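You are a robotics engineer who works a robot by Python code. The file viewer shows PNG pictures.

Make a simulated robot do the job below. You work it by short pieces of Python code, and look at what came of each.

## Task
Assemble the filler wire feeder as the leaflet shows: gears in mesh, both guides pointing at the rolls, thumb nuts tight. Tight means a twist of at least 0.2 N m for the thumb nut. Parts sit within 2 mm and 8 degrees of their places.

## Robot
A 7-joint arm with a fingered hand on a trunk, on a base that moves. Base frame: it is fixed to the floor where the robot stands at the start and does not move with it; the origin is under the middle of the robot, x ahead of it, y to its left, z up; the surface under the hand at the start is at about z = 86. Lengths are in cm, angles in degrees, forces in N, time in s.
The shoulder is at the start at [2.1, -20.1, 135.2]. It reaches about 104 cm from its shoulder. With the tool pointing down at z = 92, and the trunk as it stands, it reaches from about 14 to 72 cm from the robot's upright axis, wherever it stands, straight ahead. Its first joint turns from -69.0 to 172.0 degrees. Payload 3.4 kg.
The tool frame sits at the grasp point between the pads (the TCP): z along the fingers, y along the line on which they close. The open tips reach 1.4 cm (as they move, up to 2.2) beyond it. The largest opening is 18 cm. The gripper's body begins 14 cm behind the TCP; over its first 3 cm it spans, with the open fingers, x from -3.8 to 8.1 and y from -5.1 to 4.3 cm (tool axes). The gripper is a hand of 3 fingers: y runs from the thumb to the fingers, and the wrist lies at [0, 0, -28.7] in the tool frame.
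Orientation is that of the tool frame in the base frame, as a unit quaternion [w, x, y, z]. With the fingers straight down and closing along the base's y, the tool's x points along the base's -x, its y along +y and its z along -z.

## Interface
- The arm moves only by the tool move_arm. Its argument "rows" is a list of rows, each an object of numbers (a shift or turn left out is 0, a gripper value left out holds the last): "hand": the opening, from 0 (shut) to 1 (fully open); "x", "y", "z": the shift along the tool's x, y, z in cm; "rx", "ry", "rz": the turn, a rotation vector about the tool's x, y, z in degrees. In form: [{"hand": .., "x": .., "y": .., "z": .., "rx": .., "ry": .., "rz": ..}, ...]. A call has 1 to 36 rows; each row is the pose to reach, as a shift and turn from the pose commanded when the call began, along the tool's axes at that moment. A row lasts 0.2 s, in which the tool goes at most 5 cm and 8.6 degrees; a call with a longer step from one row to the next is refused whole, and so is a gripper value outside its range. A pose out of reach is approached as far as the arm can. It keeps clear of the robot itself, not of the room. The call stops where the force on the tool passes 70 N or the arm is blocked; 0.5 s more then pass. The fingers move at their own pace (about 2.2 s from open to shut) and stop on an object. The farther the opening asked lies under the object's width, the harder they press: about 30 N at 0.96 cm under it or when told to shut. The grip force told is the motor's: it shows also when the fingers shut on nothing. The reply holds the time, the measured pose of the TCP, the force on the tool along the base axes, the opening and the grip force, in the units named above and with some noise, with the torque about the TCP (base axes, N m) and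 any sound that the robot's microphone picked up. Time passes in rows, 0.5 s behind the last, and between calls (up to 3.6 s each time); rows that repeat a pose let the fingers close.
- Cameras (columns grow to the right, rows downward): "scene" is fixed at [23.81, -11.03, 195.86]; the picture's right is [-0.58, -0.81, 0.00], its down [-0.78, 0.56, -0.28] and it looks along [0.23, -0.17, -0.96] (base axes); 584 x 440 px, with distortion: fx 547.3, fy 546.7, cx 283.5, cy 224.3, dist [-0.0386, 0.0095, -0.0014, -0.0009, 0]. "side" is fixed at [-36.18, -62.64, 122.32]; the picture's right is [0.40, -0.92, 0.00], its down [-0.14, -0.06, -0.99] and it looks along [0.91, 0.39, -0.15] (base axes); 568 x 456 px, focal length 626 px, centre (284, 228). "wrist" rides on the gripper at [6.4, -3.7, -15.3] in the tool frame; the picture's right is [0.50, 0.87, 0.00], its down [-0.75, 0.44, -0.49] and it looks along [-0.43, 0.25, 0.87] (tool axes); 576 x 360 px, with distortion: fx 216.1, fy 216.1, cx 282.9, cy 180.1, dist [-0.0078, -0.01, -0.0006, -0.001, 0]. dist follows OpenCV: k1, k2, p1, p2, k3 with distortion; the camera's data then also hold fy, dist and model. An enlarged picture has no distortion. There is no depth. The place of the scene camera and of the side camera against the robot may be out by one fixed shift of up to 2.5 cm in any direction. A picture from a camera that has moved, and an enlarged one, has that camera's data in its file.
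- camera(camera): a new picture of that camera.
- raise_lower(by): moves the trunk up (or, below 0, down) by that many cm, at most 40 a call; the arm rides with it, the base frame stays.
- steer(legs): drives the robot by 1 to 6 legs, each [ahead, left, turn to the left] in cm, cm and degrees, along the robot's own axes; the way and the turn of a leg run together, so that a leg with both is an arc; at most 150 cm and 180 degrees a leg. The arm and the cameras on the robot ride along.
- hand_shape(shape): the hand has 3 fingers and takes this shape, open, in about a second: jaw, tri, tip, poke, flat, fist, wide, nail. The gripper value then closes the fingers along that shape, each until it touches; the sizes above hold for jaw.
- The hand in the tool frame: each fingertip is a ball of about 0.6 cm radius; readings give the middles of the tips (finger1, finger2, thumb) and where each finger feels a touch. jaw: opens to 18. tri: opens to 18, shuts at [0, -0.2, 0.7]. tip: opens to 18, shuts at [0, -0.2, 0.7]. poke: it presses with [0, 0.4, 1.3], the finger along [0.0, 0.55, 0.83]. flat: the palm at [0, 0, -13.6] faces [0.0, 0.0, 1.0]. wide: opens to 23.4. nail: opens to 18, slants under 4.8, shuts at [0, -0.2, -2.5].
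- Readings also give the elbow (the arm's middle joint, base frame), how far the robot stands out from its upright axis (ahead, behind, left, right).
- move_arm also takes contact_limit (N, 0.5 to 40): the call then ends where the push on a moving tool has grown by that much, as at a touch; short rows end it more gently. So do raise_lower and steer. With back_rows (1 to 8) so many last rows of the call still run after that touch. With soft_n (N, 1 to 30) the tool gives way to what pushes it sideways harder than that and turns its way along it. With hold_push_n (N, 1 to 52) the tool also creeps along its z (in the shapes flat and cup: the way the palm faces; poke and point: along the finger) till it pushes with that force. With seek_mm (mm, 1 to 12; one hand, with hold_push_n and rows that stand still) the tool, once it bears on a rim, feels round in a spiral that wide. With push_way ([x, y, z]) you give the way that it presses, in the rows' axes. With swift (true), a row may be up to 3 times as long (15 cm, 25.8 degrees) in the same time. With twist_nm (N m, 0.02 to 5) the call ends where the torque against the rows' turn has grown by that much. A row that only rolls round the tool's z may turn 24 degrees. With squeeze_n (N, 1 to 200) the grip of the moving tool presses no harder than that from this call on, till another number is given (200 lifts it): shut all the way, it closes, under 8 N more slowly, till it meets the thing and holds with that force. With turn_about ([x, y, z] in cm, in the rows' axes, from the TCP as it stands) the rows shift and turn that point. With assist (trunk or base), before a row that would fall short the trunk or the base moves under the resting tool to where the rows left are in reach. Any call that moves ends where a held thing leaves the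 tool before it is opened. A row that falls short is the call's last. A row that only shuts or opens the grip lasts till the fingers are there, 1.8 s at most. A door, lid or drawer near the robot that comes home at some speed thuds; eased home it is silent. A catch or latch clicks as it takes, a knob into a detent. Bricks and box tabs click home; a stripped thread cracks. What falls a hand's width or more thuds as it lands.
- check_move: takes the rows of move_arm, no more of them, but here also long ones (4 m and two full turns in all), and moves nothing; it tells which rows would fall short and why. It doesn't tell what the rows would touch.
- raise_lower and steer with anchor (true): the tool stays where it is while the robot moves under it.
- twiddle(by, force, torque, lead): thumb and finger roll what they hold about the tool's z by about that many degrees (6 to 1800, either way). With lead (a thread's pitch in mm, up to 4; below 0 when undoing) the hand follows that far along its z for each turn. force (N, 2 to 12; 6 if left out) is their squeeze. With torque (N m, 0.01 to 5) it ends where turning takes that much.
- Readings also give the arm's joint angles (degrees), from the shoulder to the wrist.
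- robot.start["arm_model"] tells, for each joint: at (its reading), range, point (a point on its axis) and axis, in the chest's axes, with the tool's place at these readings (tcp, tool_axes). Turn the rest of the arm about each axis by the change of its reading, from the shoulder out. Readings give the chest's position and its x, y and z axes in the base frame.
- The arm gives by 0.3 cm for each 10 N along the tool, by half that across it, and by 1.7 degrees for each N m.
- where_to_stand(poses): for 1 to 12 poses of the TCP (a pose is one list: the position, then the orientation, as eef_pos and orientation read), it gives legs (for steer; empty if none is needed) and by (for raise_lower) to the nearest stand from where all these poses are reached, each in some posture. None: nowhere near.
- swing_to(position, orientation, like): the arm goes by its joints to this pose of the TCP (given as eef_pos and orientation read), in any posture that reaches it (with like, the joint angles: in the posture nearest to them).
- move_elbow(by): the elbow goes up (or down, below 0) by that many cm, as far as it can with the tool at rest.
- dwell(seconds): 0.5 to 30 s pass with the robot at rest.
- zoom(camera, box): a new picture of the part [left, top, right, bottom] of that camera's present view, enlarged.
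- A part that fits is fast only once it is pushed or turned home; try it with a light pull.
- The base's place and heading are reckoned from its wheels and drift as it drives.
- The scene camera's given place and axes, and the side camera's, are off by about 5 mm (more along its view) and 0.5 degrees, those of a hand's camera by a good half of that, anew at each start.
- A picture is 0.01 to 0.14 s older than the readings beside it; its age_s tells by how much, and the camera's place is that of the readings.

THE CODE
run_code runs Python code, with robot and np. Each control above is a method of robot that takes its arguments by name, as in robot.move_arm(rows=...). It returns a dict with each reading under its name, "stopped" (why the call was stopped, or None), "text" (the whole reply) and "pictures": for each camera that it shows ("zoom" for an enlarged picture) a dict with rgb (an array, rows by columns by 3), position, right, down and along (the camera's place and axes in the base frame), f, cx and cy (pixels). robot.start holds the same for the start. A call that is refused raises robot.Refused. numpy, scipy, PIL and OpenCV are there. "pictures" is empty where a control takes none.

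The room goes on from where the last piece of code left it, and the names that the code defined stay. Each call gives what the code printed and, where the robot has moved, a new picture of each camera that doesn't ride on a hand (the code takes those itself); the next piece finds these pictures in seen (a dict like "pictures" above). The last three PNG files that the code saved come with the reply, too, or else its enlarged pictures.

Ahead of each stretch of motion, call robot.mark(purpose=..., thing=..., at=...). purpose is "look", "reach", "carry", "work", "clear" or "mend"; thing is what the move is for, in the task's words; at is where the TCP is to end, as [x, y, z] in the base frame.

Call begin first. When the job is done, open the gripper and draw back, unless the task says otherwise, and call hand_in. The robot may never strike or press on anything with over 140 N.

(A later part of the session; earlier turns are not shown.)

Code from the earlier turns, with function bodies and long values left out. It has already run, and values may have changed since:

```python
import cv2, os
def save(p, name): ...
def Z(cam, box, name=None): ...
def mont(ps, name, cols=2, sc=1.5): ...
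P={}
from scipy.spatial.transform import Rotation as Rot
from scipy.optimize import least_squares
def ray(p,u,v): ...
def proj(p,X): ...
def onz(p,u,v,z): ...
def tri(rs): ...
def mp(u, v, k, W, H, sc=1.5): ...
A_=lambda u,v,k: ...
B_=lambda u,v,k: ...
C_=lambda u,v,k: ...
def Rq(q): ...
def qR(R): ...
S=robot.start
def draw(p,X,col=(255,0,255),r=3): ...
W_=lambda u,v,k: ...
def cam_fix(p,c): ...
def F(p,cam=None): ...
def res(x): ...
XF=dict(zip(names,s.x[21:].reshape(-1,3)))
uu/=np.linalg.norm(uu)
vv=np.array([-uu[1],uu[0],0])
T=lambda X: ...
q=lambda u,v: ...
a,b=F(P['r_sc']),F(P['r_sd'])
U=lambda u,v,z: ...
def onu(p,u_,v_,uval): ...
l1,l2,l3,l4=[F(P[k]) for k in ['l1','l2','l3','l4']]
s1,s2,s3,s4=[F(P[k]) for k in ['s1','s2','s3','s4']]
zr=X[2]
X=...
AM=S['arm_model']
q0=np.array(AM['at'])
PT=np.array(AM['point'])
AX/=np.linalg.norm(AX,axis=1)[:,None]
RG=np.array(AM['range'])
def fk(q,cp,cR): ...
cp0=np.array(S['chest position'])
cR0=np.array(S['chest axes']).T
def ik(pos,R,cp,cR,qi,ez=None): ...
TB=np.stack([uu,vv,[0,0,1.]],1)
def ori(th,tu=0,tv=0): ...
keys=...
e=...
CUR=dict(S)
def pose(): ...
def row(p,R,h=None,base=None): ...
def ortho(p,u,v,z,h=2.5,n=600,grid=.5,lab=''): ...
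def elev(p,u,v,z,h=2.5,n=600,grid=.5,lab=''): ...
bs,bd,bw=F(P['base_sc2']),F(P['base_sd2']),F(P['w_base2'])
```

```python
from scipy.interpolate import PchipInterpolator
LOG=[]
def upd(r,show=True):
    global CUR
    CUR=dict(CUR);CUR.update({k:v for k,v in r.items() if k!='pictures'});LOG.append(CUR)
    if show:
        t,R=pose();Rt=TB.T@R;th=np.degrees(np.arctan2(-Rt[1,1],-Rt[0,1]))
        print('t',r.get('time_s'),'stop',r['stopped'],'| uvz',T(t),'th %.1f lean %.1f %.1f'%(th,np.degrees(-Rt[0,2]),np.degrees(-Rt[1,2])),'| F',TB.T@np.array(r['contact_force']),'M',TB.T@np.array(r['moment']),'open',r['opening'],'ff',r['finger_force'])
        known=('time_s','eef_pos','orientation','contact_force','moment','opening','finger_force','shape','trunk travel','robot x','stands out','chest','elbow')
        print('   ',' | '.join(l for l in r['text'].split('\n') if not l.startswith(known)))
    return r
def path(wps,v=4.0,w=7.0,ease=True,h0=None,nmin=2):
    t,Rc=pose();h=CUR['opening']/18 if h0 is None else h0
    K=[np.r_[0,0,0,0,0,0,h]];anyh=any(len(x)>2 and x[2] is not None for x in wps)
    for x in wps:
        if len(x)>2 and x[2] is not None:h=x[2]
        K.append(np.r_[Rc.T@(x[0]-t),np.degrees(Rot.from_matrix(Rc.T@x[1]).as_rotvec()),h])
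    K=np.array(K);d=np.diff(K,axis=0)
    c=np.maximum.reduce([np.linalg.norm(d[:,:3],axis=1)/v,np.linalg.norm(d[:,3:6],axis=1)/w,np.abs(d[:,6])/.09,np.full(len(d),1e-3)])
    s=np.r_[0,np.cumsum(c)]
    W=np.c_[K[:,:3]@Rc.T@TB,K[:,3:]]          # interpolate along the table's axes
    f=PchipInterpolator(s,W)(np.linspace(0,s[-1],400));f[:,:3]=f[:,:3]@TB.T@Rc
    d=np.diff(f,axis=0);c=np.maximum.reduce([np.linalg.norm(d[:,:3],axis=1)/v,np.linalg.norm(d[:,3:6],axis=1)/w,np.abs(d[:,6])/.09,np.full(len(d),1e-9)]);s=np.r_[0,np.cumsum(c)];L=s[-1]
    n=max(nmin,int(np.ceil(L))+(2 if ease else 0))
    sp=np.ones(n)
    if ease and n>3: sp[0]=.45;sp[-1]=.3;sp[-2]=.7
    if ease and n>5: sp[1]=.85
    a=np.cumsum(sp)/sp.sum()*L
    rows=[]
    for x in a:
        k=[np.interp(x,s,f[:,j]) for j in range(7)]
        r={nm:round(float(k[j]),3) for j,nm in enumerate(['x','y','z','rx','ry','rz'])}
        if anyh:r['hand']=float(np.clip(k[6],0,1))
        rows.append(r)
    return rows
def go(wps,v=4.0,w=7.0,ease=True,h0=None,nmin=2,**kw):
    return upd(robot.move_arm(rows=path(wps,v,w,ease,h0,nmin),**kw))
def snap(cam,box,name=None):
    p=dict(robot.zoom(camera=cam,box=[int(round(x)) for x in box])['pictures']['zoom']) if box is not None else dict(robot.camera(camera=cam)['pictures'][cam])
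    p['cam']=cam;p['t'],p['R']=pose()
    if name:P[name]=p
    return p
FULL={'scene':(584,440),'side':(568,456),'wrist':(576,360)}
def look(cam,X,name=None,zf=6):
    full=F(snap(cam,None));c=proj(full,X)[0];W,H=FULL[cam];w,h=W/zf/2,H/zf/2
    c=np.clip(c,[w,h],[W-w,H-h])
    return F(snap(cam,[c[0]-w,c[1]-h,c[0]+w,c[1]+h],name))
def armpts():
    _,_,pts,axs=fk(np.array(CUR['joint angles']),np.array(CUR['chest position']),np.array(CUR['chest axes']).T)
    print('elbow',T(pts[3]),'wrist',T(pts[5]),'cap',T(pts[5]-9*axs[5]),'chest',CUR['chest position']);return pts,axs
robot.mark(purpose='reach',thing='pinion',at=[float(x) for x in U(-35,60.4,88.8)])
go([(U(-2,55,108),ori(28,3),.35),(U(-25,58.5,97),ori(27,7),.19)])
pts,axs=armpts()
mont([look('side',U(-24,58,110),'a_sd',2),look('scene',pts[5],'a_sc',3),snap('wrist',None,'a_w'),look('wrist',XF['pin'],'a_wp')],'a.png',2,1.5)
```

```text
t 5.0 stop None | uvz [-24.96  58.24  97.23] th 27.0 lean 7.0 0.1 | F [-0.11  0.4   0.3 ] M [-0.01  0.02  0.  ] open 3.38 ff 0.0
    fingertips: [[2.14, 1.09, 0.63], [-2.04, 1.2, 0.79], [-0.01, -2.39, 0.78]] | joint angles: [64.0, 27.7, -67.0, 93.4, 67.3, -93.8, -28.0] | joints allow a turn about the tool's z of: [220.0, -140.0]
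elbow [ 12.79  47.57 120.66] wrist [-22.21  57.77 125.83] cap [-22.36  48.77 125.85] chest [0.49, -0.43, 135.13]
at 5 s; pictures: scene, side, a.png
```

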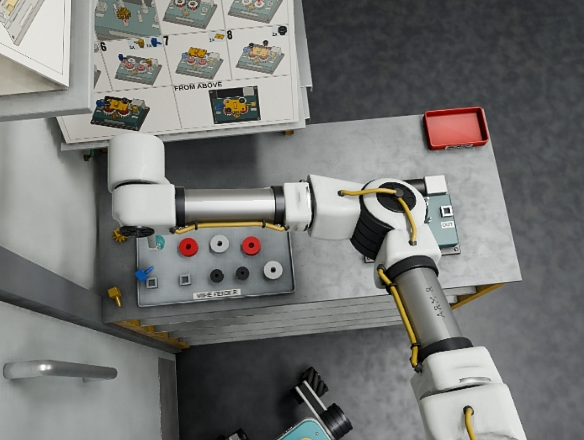

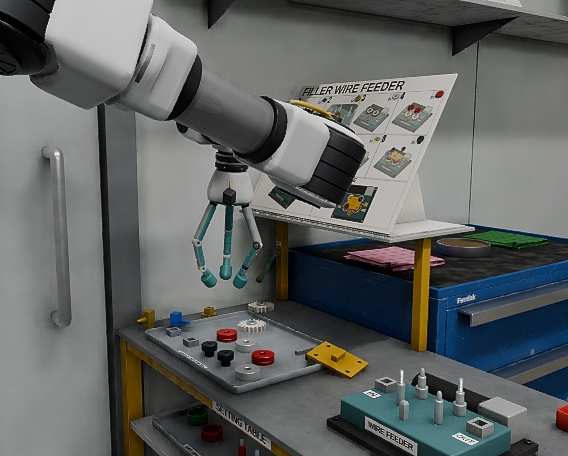

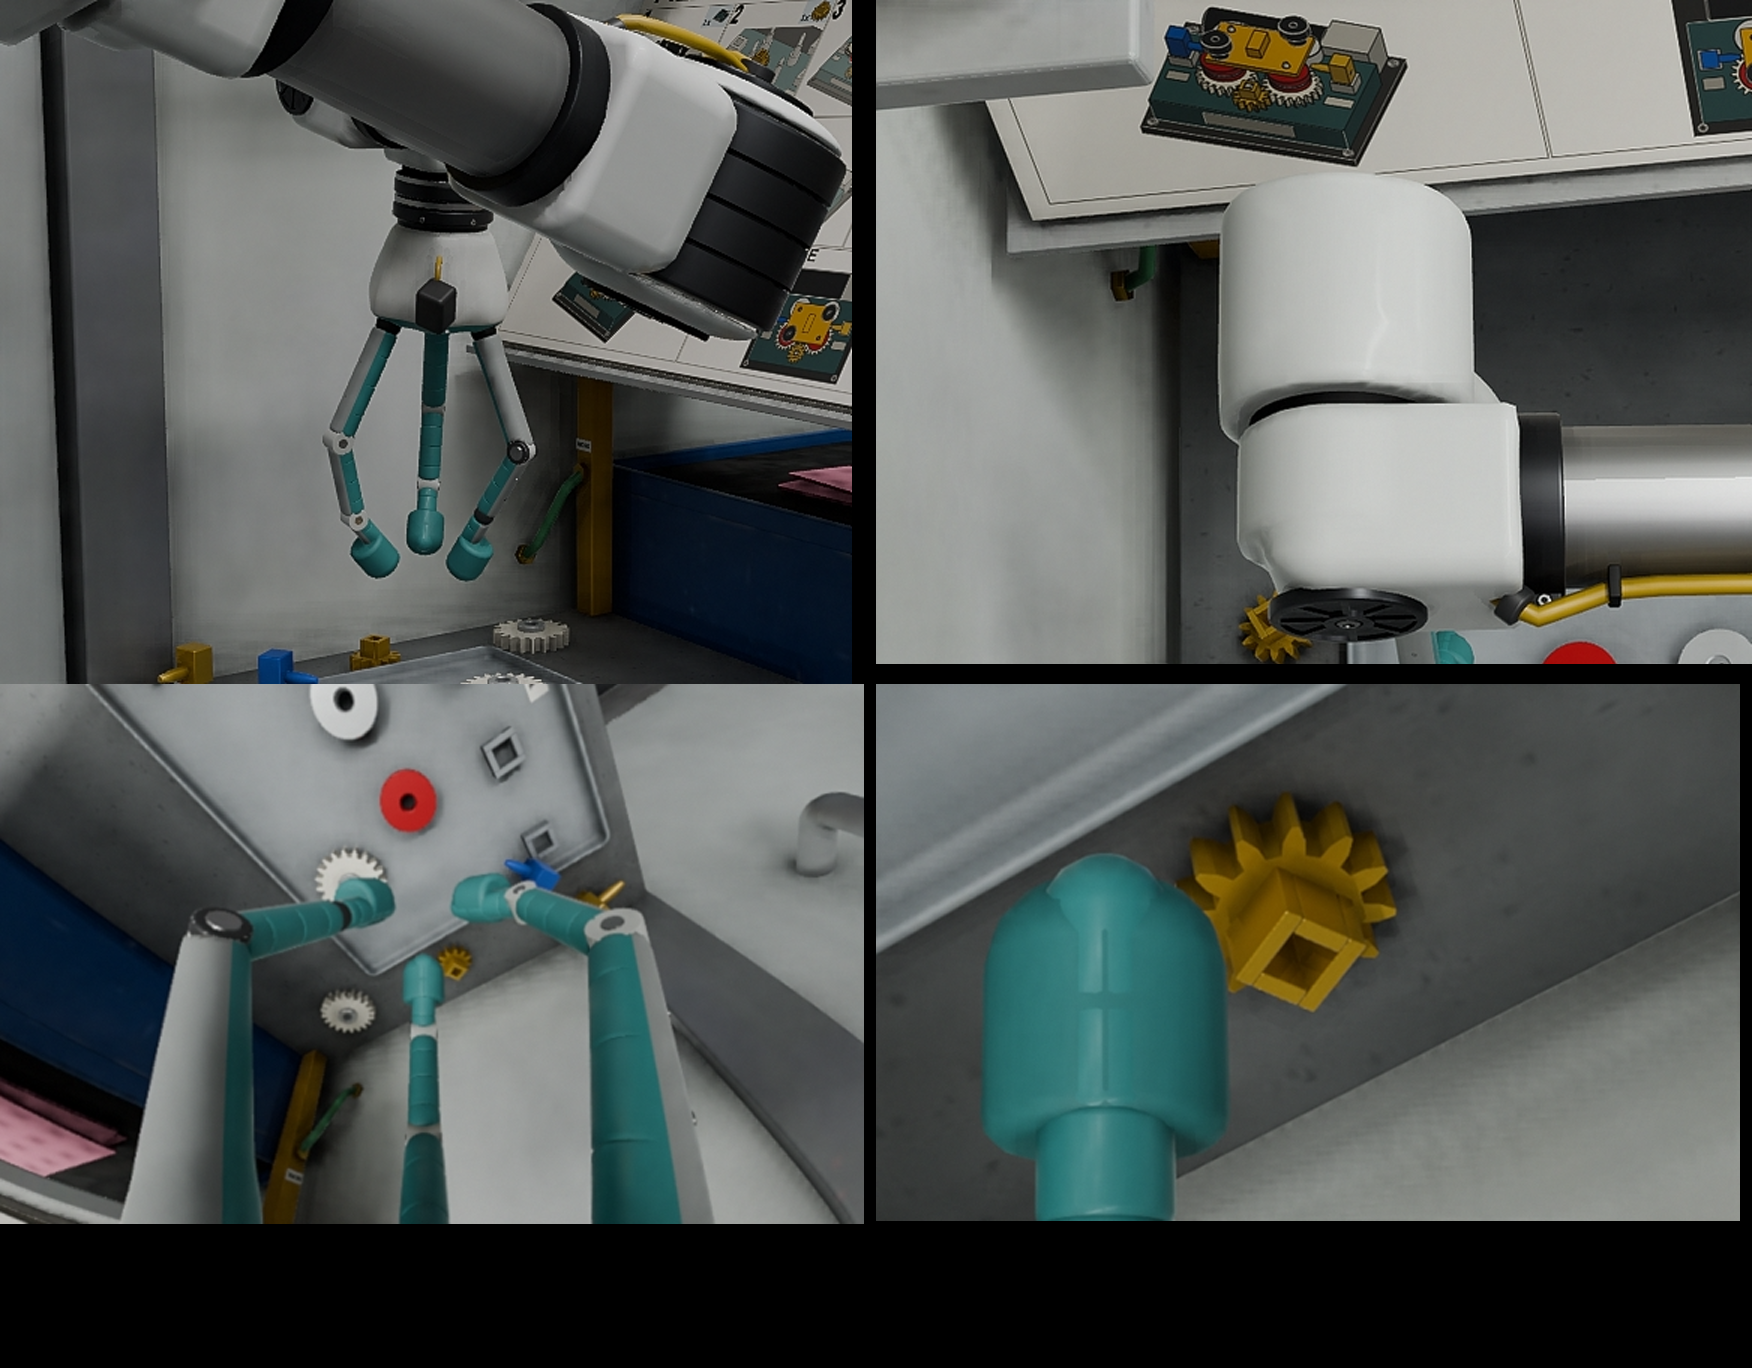

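```python
def tipsW():
    t,R=pose();return np.array(CUR['fingertips'])@R.T+t
t,R=pose();tw=tipsW();print([T(x) for x in tw])
p1=look('side',t+[0,0,3],'a_sd2');p2=look('side',t+[0,0,19],'a_sd3',4)
pw=look('wrist',t,'a_wt',3)
def ring(c,r,n=24,R=None):
    a=np.linspace(0,2*np.pi,n,endpoint=False);o=np.c_[np.cos(a),np.sin(a),0*a]*r
    return c+(o if R is None else o@R.T)
def balls(p,X,r=.6):
    q=dict(p);im=np.asarray(p['rgb']).astype(np.uint8).copy()
    for x in X:
        u,v=proj(p,x)[0];d=(x-p['position'])@p['along']
        cv2.circle(im,(int(u*16),int(v*16)),int(r*p['f']/d*16),(255,0,255),1,cv2.LINE_AA,4)
    q['rgb']=im;return q
c=T(t)
mont([elev(balls(p1,tw),c[0],c[1],c[2]+3,9,800,1),elev(p2,c[0]+2,c[1],c[2]+19,10,800,1),ortho(F(P['a_sc']),-22,60,125.8,14,800,1),balls(pw,tw)],'a.png',2,1)
```

```text
[array([-25.04,  55.83,  96.61]), array([-27.03,  59.51,  96.68]), array([-22.94,  59.32,  96.19])]
at 5 s; pictures: a.png
```

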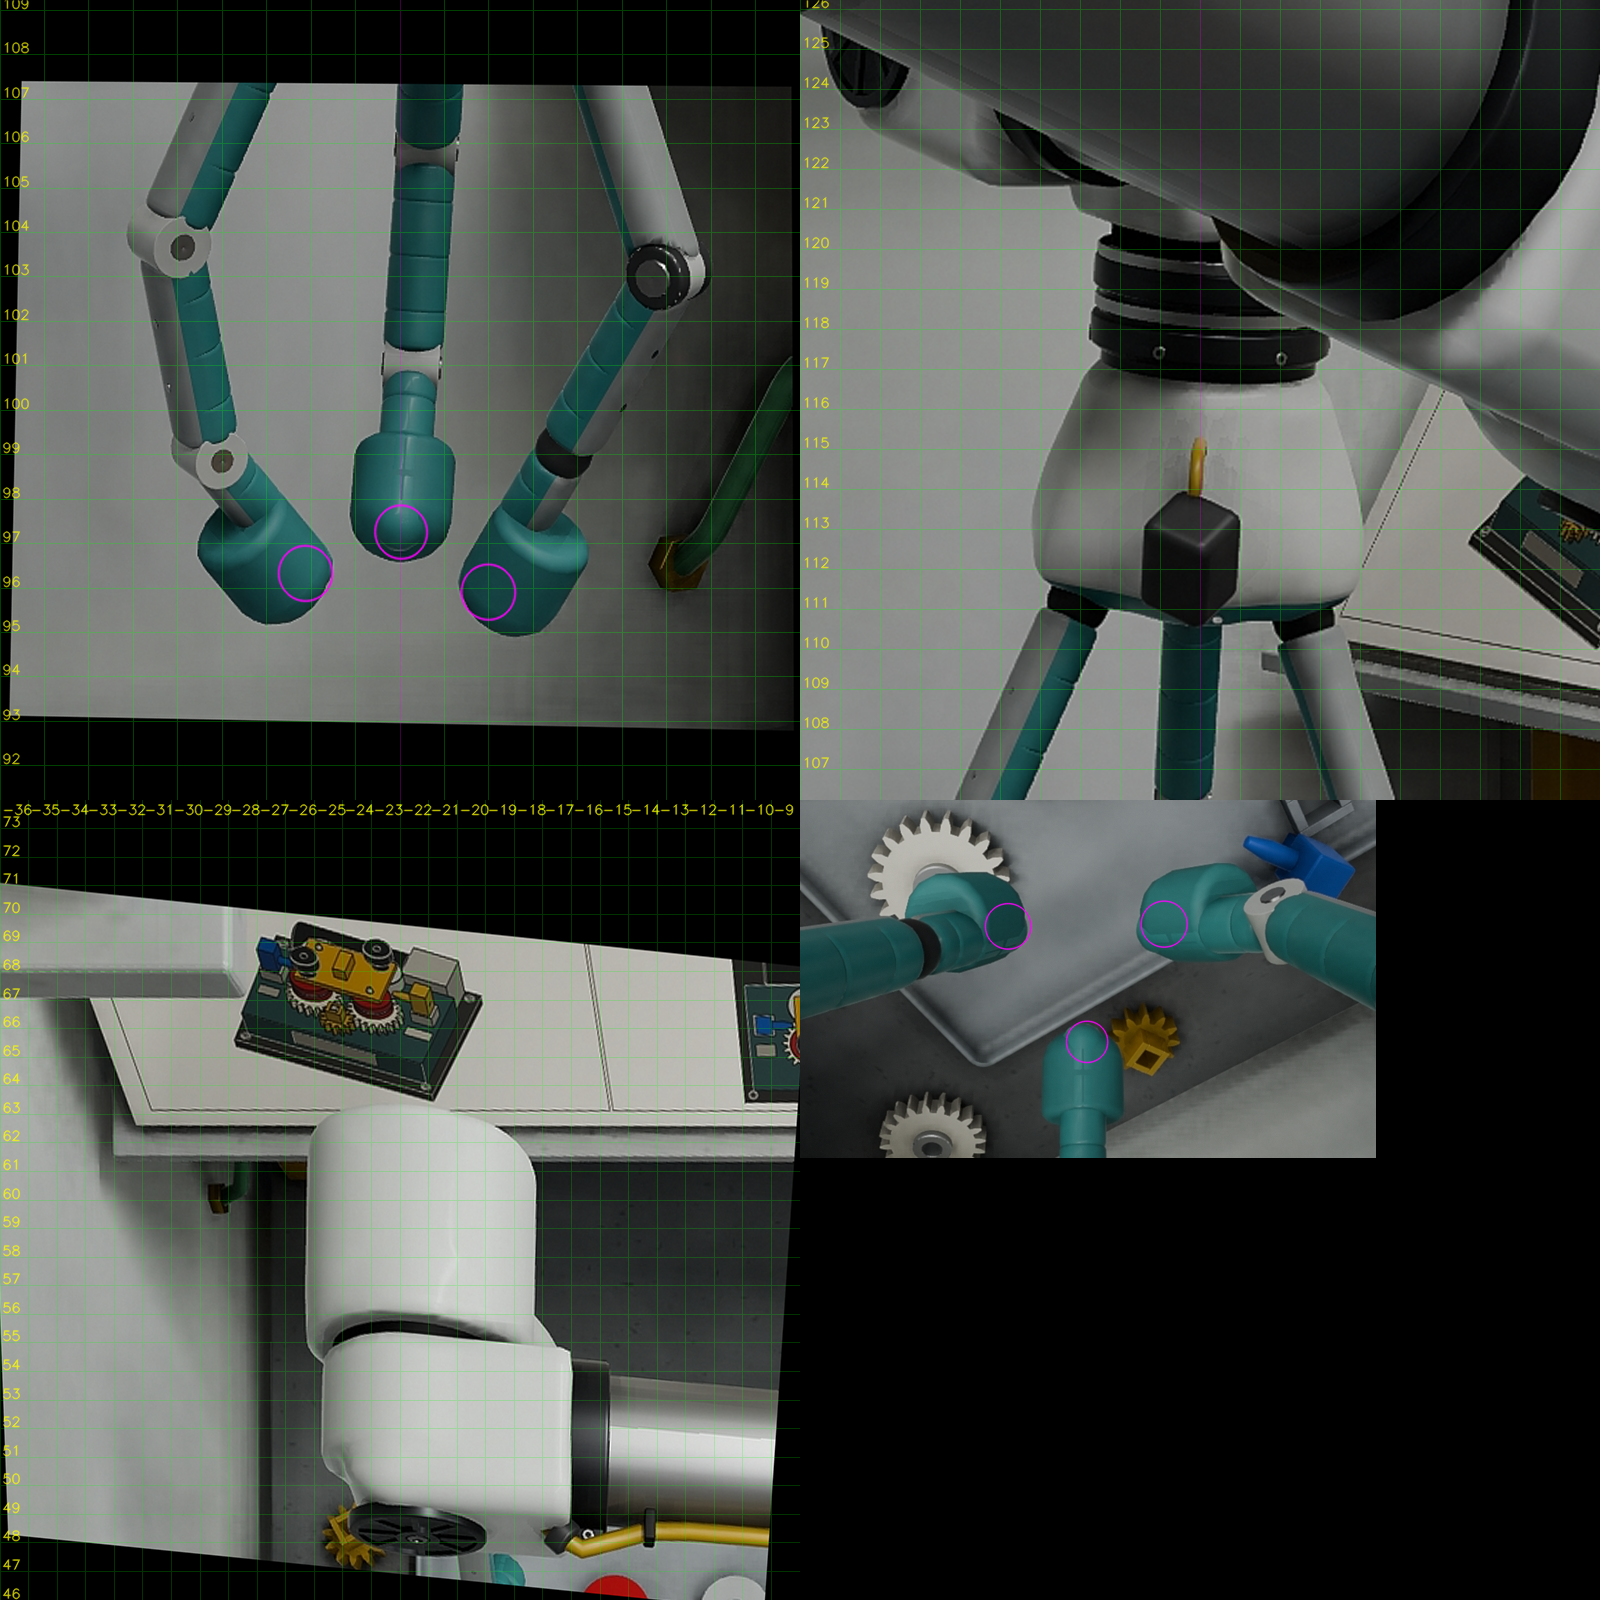

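```python
def tcp_for(ball,R): return ball-R@np.array([0,0,0.72])
Rg=ori(-3,6)
go([(tcp_for(U(-31.5,60.1,93.6),ori(3,6)),ori(3,6),.17),(tcp_for(U(-34.85,60.55,90.6),Rg),Rg,.15)],v=2.5,w=6,contact_limit=None) if False else go([(tcp_for(U(-31.5,60.1,93.6),ori(3,6)),ori(3,6),.17),(tcp_for(U(-34.85,60.55,90.6),Rg),Rg,.15)],v=2.5,w=6)
pts,axs=armpts();tw=tipsW();print([T(x) for x in tw])
pw=look('wrist',XF['pin'],'b_w',5);ps=look('side',XF['pin']+[0,0,1],'b_s')
mont([balls(pw,tw),balls(ps,tw),ortho(pw,-35,60.4,88.6,2.5,560),ortho(F(P['a_wp']),-35,60.4,88.6,2.5,560)],'a.png',2,1.3)
```

```text
t 7.2 stop None | uvz [-34.78  60.52  91.16] th -2.9 lean 5.9 -0.1 | F [-0.23  0.79 -0.6 ] M [-0.03 -0.01  0.  ] open 2.72 ff 0.0
    fingertips: [[1.84, 1.0, 0.8], [-1.77, 0.97, 0.72], [0.01, -1.97, 0.81]] | joint angles: [64.8, 9.1, -68.2, 63.6, 60.8, -87.4, -8.1] | joints allow a turn about the tool's z of: [210.0, -160.0]
elbow [  0.72  44.1  119.58] wrist [-32.38  60.16 119.67] cap [-34.1   51.32 119.8 ] chest [0.66, -0.35, 134.99]
[array([-35.95,  58.73,  90.47]), array([-35.73,  62.33,  90.54]), array([-32.91,  60.41,  90.15])]
at 7 s; pictures: scene, side, a.png
```

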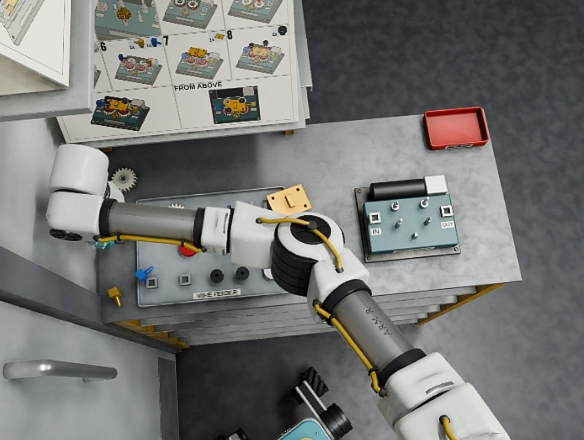

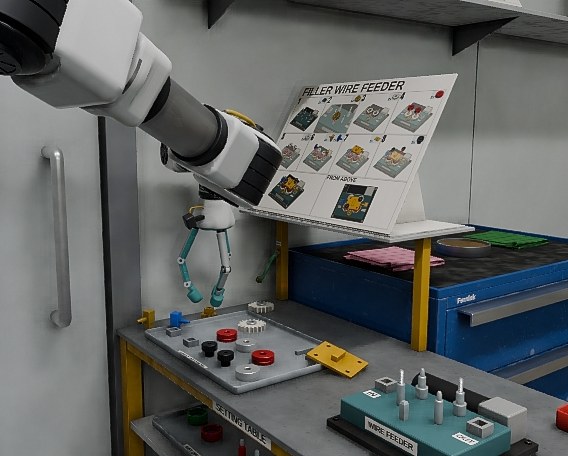

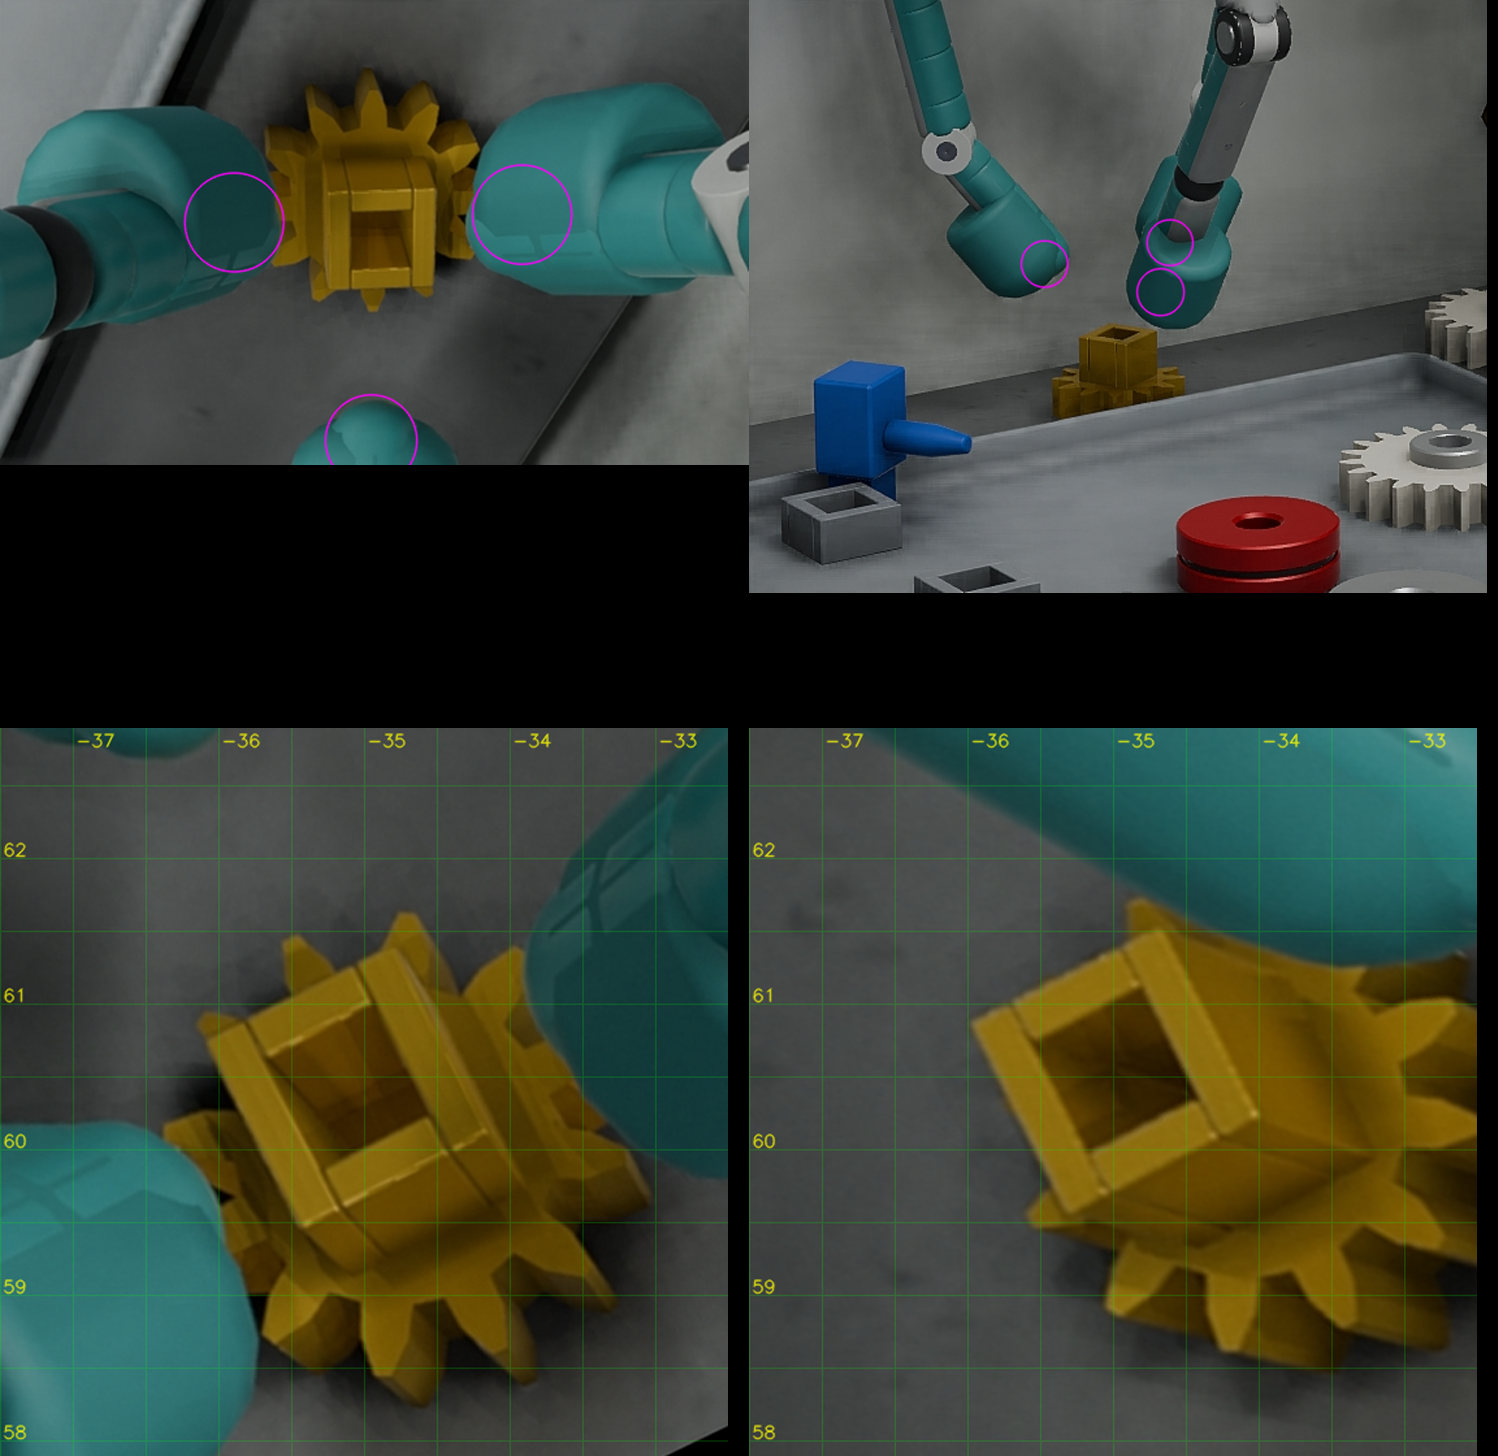

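```python
for i in range(4):
    r=robot.camera(camera='wrist');p=r['pictures']['wrist'];print(T(p['position']),np.round(p['along'],4).tolist(),list(r.keys()))
print(T(P['b_w']['position']))
t,R=pose();print(R.T@(P['b_w']['position']-t))
for L in LOG:
    p_,R_,_,_=fk(np.array(L['joint angles']),np.array(L['chest position']),np.array(L['chest axes']).T);print(T(p_-np.array(L['eef_pos'])),np.degrees(Rot.from_matrix(R_@Rq(L['orientation']).T).as_rotvec()),L['orientation'],L['robot x, y, heading'])
for k in ['a_w','a_wp','a_wt','b_w','w_base2']:
    p=P[k];print(p['R'].T@(p['position']-p['t']),np.round(p['R'].T@p['along'],4).tolist(),np.round(p['R'].T@p['right'],4).tolist())
```

```text
[-29.86  54.01 105.83] [0.5359, 0.0497, -0.8428] ['stopped', 'text', 'taken', 'pictures']
[-29.86  54.01 105.83] [0.5359, 0.0497, -0.8428] ['stopped', 'text', 'taken', 'pictures']
[-29.86  54.01 105.83] [0.5359, 0.0497, -0.8428] ['stopped', 'text', 'taken', 'pictures']
[-29.86  54.01 105.83] [0.5359, 0.0497, -0.8428] ['stopped', 'text', 'taken', 'pictures']
[-29.86  54.01 105.83]
[  6.31  -3.7  -15.11]
[-0.56 -0.48  0.08] [-0.38  0.07  0.19] [0.028, 0.029, 0.998, 0.054] [-0.04, 0.26, -0.3]
[-0.38 -0.25 -0.07] [-0.37  0.11 -0.07] [0.013, 0.284, 0.957, 0.05] [-0.04, 0.26, -0.3]
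[  6.28  -3.82 -15.22] [-0.4241, 0.2463, 0.8714] [0.5007, 0.8655, -0.0011]
[  6.28  -3.82 -15.22] [-0.4241, 0.2463, 0.8714] [0.5007, 0.8655, -0.0011]
[  6.28  -3.82 -15.22] [-0.4241, 0.2463, 0.8714] [0.5007, 0.8655, -0.0011]
[  6.31  -3.7  -15.11] [-0.4251, 0.2453, 0.8713] [0.4992, 0.8664, -0.0004]
[  6.41  -3.77 -15.18] [-0.4244, 0.2485, 0.8707] [0.501, 0.8654, -0.0028]
at 7 s; pictures: none, as the robot has not moved
```

```python
MO=[];MR=[]
def addmount(p):
    MO.append(p['R'].T@(np.array(p['position'])-p['t']));MR.append(Rot.from_matrix(p['R'].T@np.stack([p['right'],p['down'],p['along']],1)))
for k in ['a_w','b_w','w_base2']: addmount(P[k])
MOFF=np.array([6.37,-3.73,-15.22]);MROT=Rot.concatenate(MR).mean().as_matrix()
CP=None
def campose():
    global CP
    p=robot.camera(camera='wrist')['pictures']['wrist']
    M=Rot.from_matrix(np.stack([p['right'],p['down'],p['along']],1)).as_matrix();R=M@MROT.T
    CP=(np.array(p['position'])-R@MOFF,R)
    q=dict(p);q['t']=np.array(CUR['eef_pos'],float);q['R']=Rq(CUR['orientation']);addmount(q)
def pose(): return CP[0].copy(),CP[1].copy()
_upd=upd
def upd(r,show=True):
    global CUR
    CUR=dict(CUR);CUR.update({k:v for k,v in r.items() if k!='pictures'});campose();CUR['CP']=CP
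    return _upd(r,show)
campose();print(T(pose()[0]))
go([(tcp_for(U(-35.02,60.28,88.2),Rg),Rg,.13)],v=.8,contact_limit=2.5)
tw=tipsW();print([T(x) for x in tw],MO[-1])
pw=look('wrist',XF['pin'],'c_w',5);ps=look('side',XF['pin']+[0,0,1],'c_s')
mont([balls(pw,tw),balls(ps,tw)],'a.png',2,1.5)
```

```text
[-34.8   60.59  91.05]
t 8.7 stop None | uvz [-34.93  60.37  89.04] th -2.9 lean 5.9 -0.1 | F [ 1.31  0.53 -0.1 ] M [-0.   -0.01  0.01] open 2.39 ff 0.0
    fingertips: [[1.57, 0.95, 0.85], [-1.59, 0.87, 0.71], [-0.04, -1.82, 0.7]] | joint angles: [64.3, 8.5, -70.1, 61.9, 61.1, -84.9, -8.3] | joints allow a turn about the tool's z of: [210.0, -160.0]
[array([-36.04,  58.85,  88.3 ]), array([-35.79,  62.  ,  88.41]), array([-33.19,  60.32,  88.15])] [  6.28  -3.68 -15.23]
at 9 s; pictures: scene, side, a.png
```

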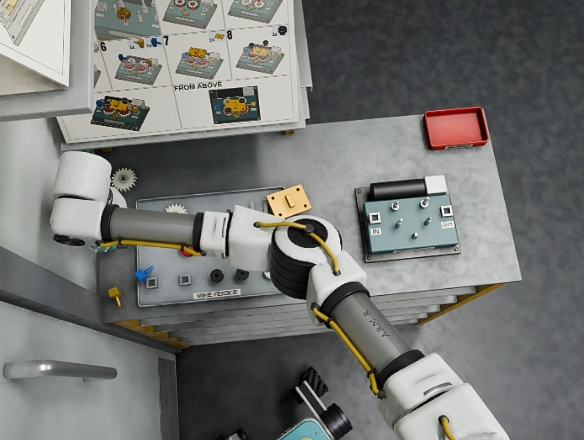

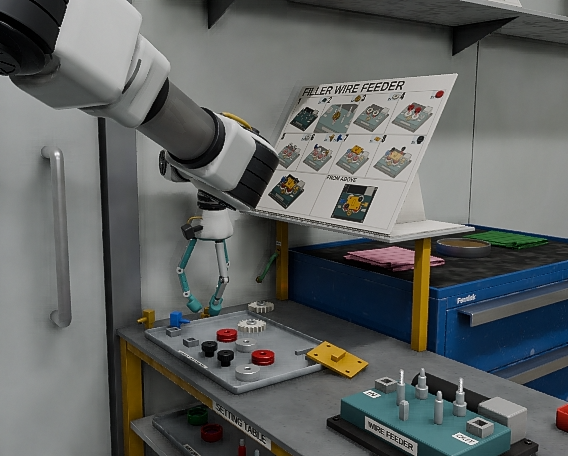

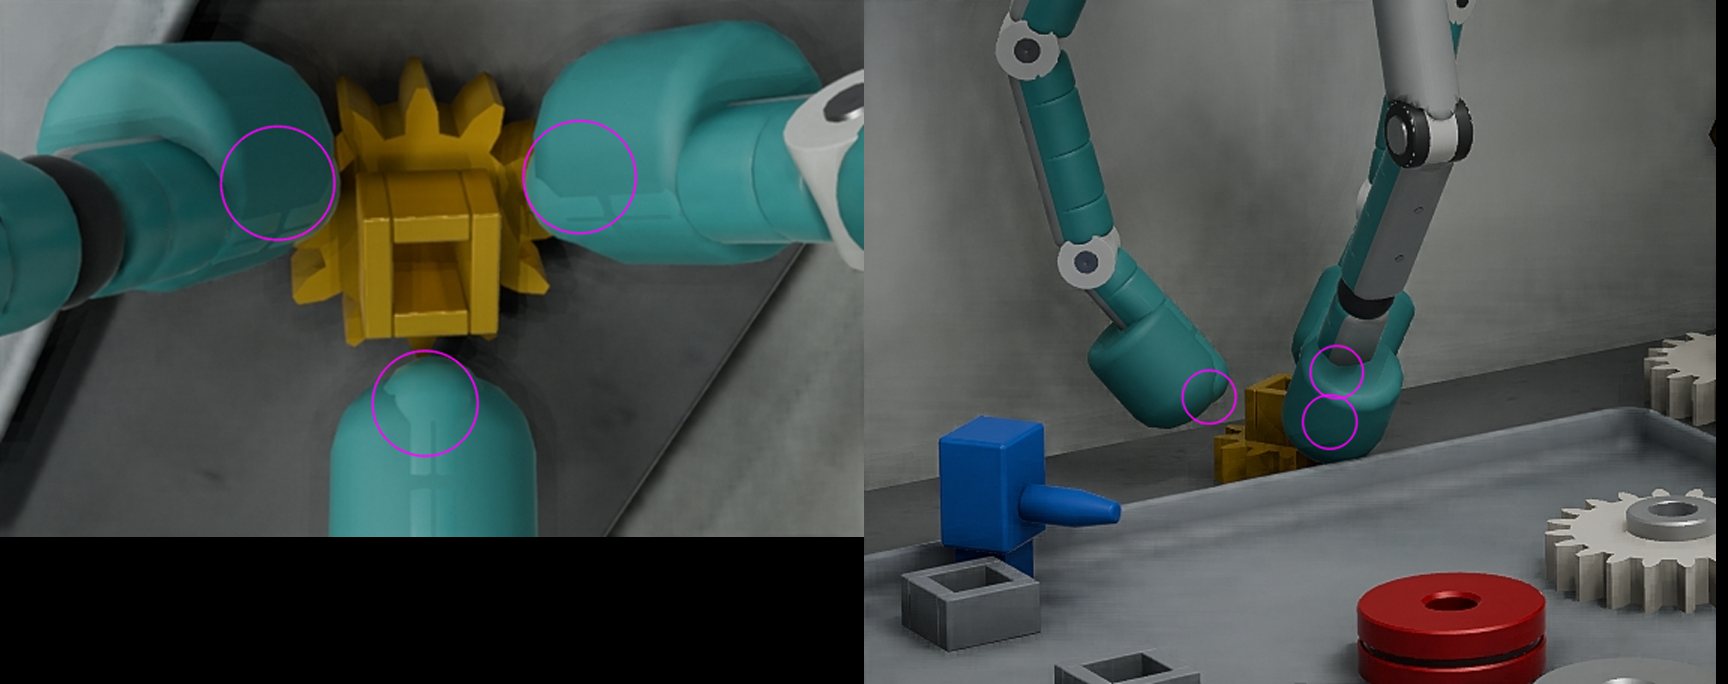

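```python
def rel(du=0,dv=0,dz=0,dth=0,h=None,n=1):
    """rows for a small shift in table axes and a turn about the vertical"""
    t,R=pose();d=R.T@U(du,dv,dz);rv=R.T@np.array([0,0,dth]);rows=[]
    for i in range(1,n+1):
        r={k:round(float(x*i/n),3) for k,x in zip(['x','y','z','rx','ry','rz'],np.r_[d,rv])}
        if h is not None:r['hand']=float(h)
        rows.append(r)
    return rows
rows=rel(-.05,0,-.22,n=1);rows+=[dict(rows[-1],hand=0.0)]*2
upd(robot.move_arm(rows=rows,squeeze_n=12))
tw=tipsW();print([T(x) for x in tw],MO[-1])
pw=look('wrist',XF['pin'],'c_w',5);ps=look('side',XF['pin']+[0,0,1],'c_s')
mont([balls(pw,tw),balls(ps,tw)],'a.png',2,1.5)
```

```text
t 10.1 stop None | uvz [-35.07  60.27  89.19] th -2.9 lean 6.1 -0.3 | F [0.03 0.94 4.4 ] M [0.01 0.02 0.03] open 1.4 ff 11.5
    mean force: [0.09, -0.06, 2.37] | fingertips: [[0.63, 0.85, 0.61], [-0.55, 0.31, 0.48], [0.04, -0.93, 0.46]] | touch: [[0.75, 0.5, 1.23], [-0.13, 0.51, 1.15], [0.35, -0.91, 1.0]] | joint angles: [64.4, 8.4, -70.1, 61.7, 61.0, -84.8, -8.4] | joints allow a turn about the tool's z of: [210.0, -160.0]
[array([-36.01,  59.69,  88.68]), array([-35.4 ,  60.84,  88.75]), array([-34.2 ,  60.19,  88.64])] [  6.4   -3.72 -15.16]
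at 10 s; pictures: scene, side, a.png
```

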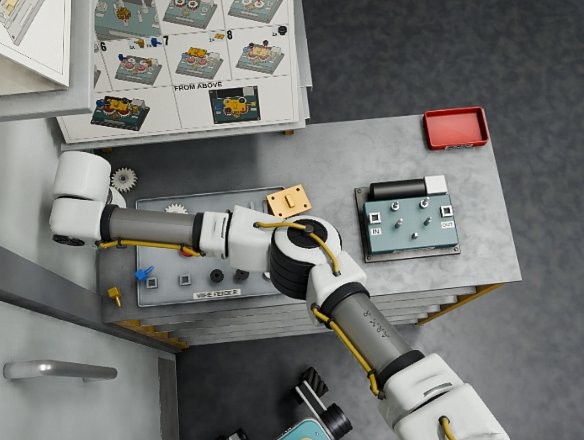

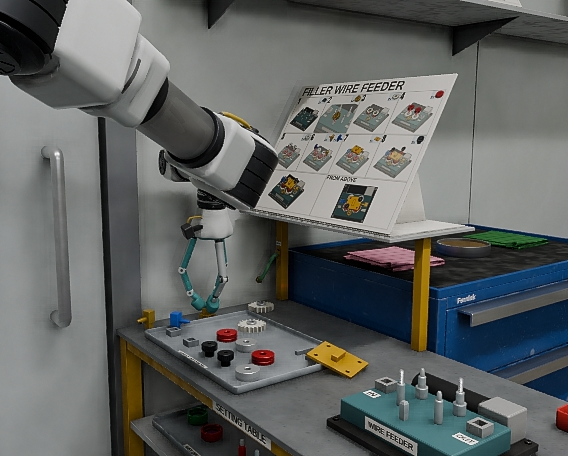

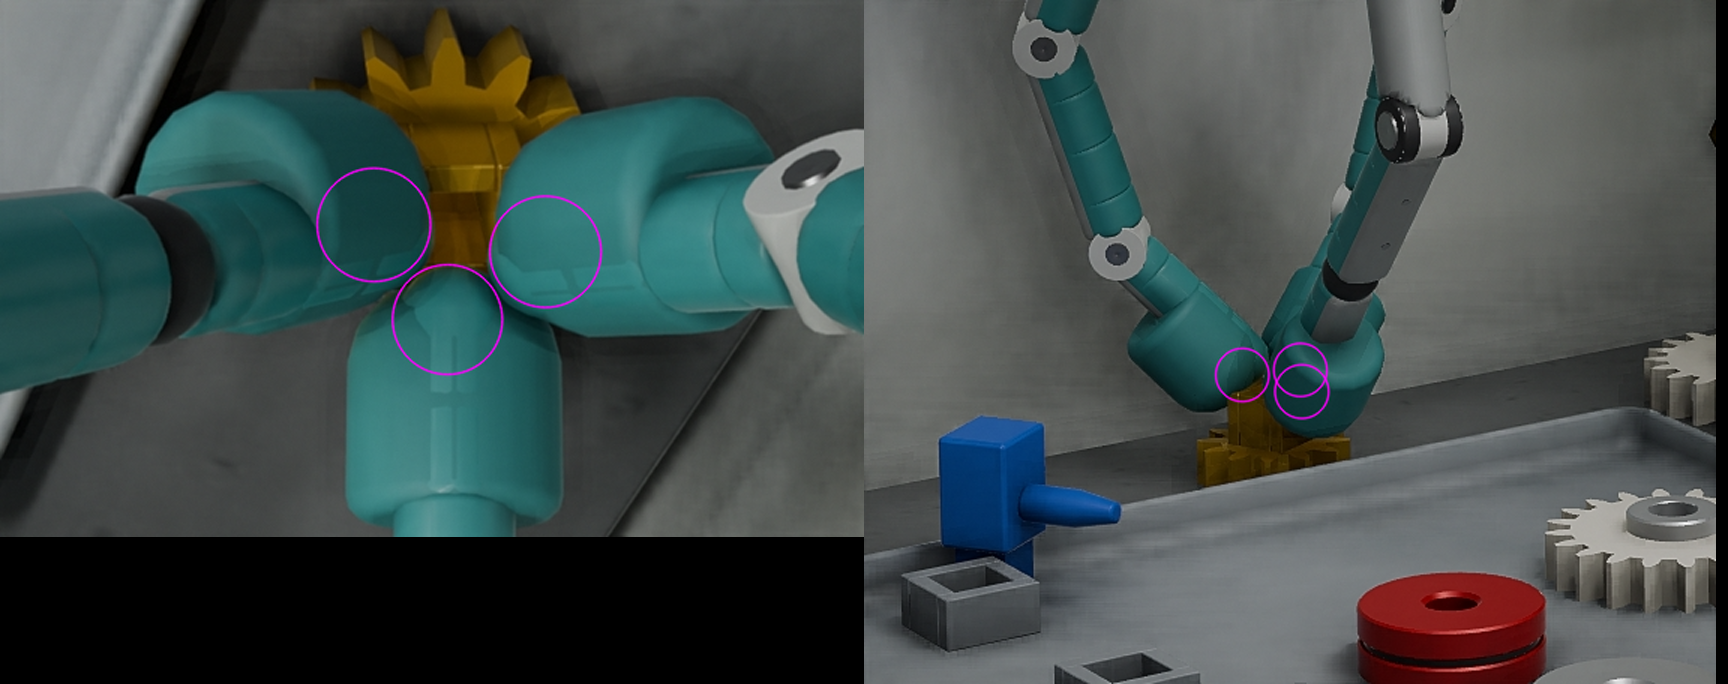

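```python
ps=F(P['c_s']);pw=F(P['c_w'])
mont([elev(F(P['b_s']),-35,60.4,89,3,800,.5),elev(balls(ps,tw),-35,60.4,89,3,800,.5),ortho(pw,-35,60.2,88.6,2.5,800),ortho(pw,-35,60.2,87.4,2.5,800)],'a.png',2,1)
print(LOG[-1]['text'])
```

```text
time_s: 10.1
eef_pos: [69.72, -0.0, 89.23]
orientation: [0.014, 0.284, 0.957, 0.051]
contact_force: [0.8, -0.5, 4.4]
mean force: [0.09, -0.06, 2.37]
moment: [0.01, -0.02, 0.03]
opening: 1.4
finger_force: 11.5
shape: jaw
fingertips: [[0.63, 0.85, 0.61], [-0.55, 0.31, 0.48], [0.04, -0.93, 0.46]]
touch: [[0.75, 0.5, 1.23], [-0.13, 0.51, 1.15], [0.35, -0.91, 1.0]]
joint angles: [64.4, 8.4, -70.1, 61.7, 61.0, -84.8, -8.4]
elbow: [37.35, -23.03, 119.54]
joints allow a turn about the tool's z of: [210.0, -160.0]
trunk travel left (down, up): [-45.8, 8.5]
robot x, y, heading: [-0.03, 0.26, -0.3]
stands out: [75.8, 25.6, 23.9, 31.4]
chest position: [0.61, -0.21, 135.13]
chest axes: [[1.0, 0.0, -0.007], [0.0, 1.0, 0.0023], [0.007, -0.0023, 1.0]]
at 10 s; pictures: a.png
```

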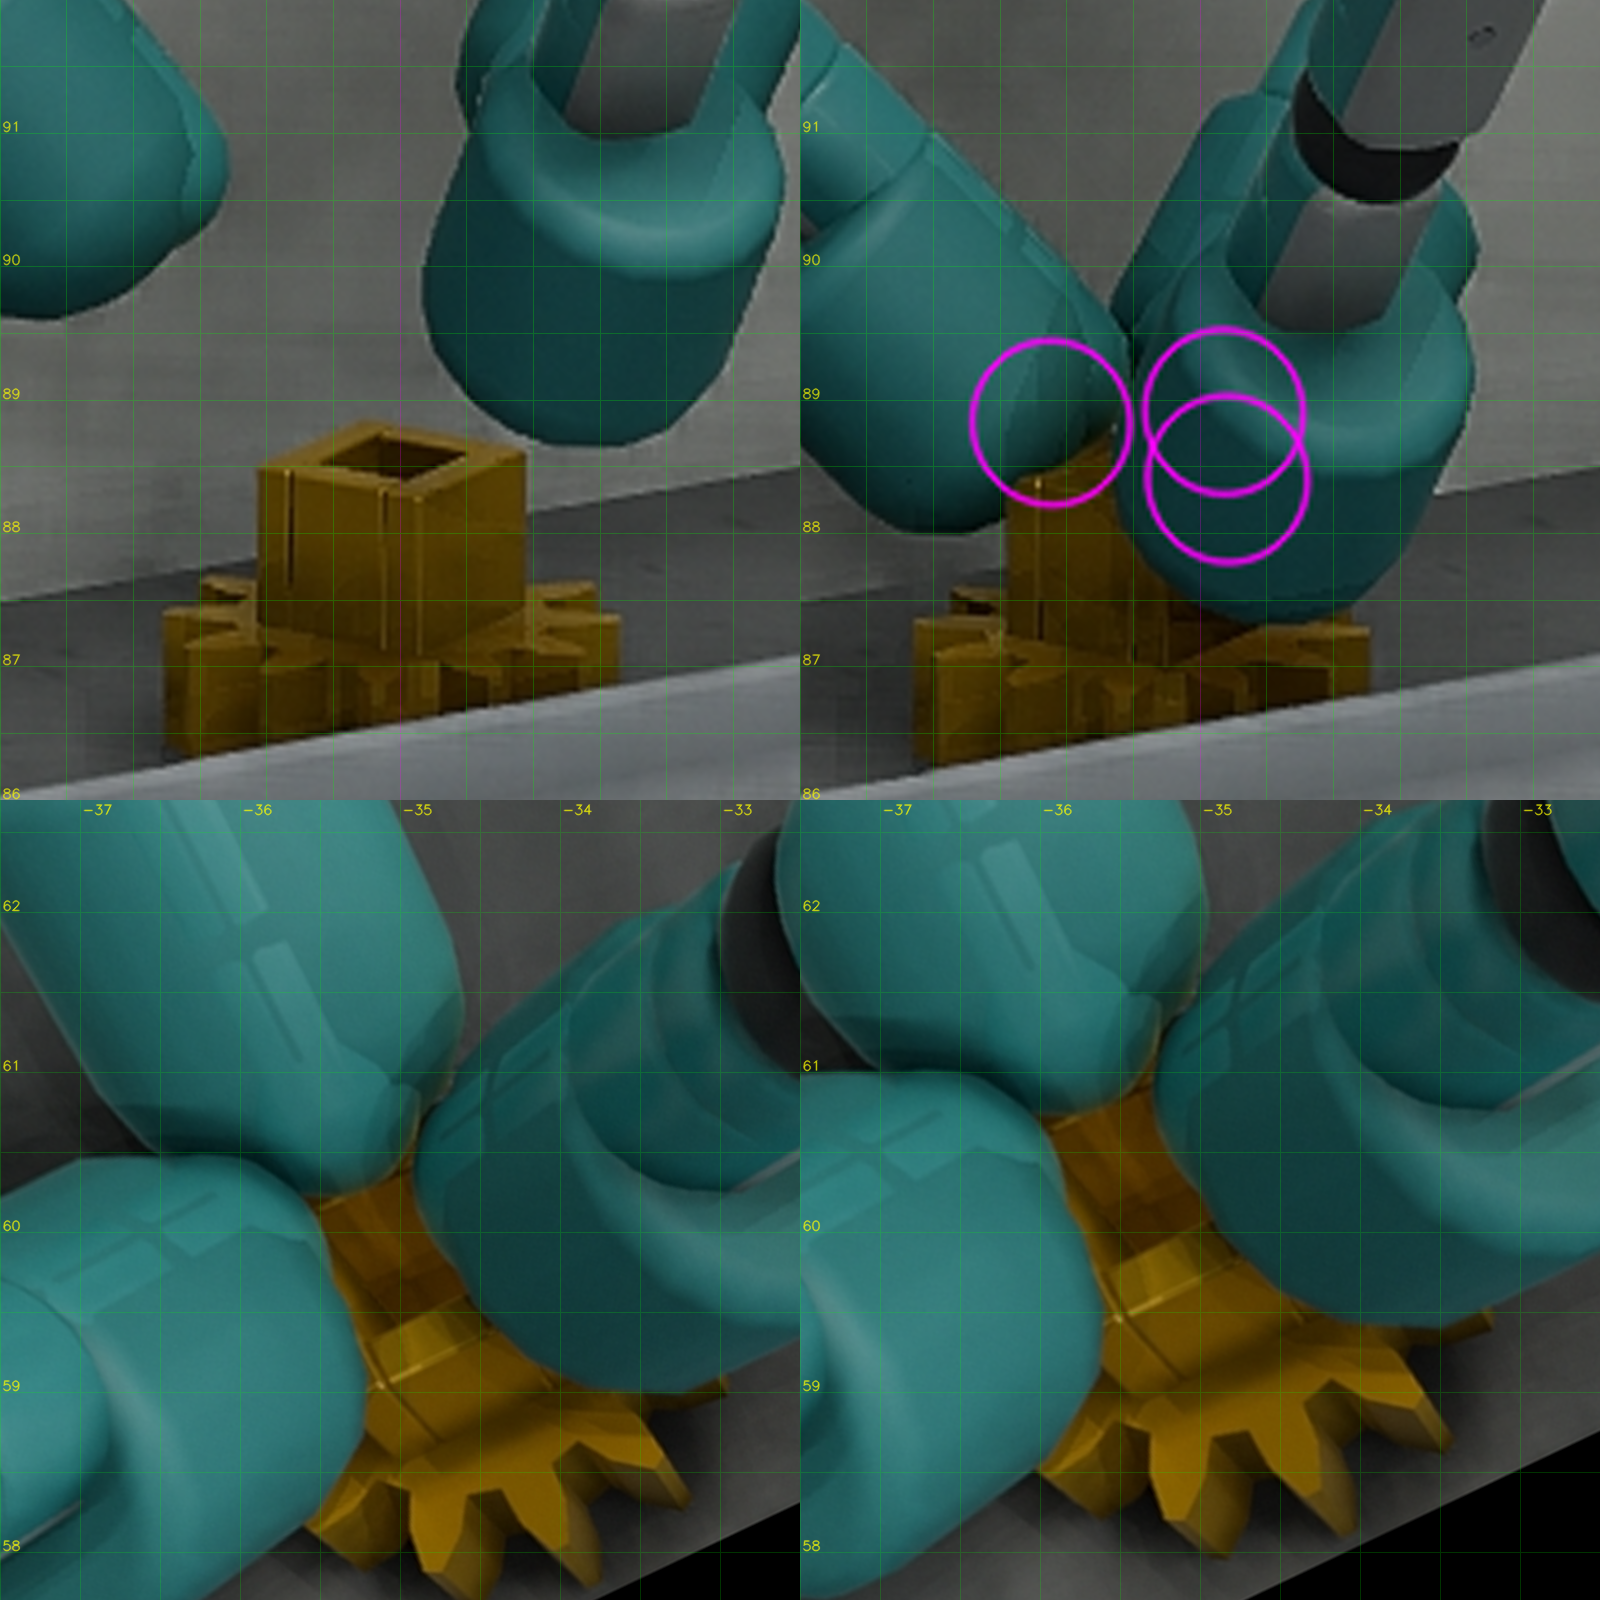

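```python
for i,L in enumerate(LOG): print(i,L['time_s'],T(np.array(L['eef_pos'])),L['fingertips'],L['opening'])
pa=F(P['a_sd2']);pwt=F(P['a_wt']);paw=F(P['a_w'])
mont([elev(pa,-25,58.2,96.8,3.2,800,.5),ortho(pwt,-34.15,72.5,87.5,3,800),ortho(F(P['a_wp']),-35.1,60.5,88.25,1.5,800),ortho(F(P['b_w']),-35.1,60.5,88.25,1.5,800)],'a.png',2,1)
mont([P['a_w']],'b.png',1,3)
```

```text
0 5.0 [-24.96  58.24  97.23] [[2.14, 1.09, 0.63], [-2.04, 1.2, 0.79], [-0.01, -2.39, 0.78]] 3.38
1 7.2 [-34.78  60.52  91.16] [[1.84, 1.0, 0.8], [-1.77, 0.97, 0.72], [0.01, -1.97, 0.81]] 2.72
2 8.7 [-34.9   60.28  89.03] [[1.57, 0.95, 0.85], [-1.59, 0.87, 0.71], [-0.04, -1.82, 0.7]] 2.39
3 10.1 [-35.05  60.27  89.23] [[0.63, 0.85, 0.61], [-0.55, 0.31, 0.48], [0.04, -0.93, 0.46]] 1.4
at 10 s; pictures: a.png, b.png
```

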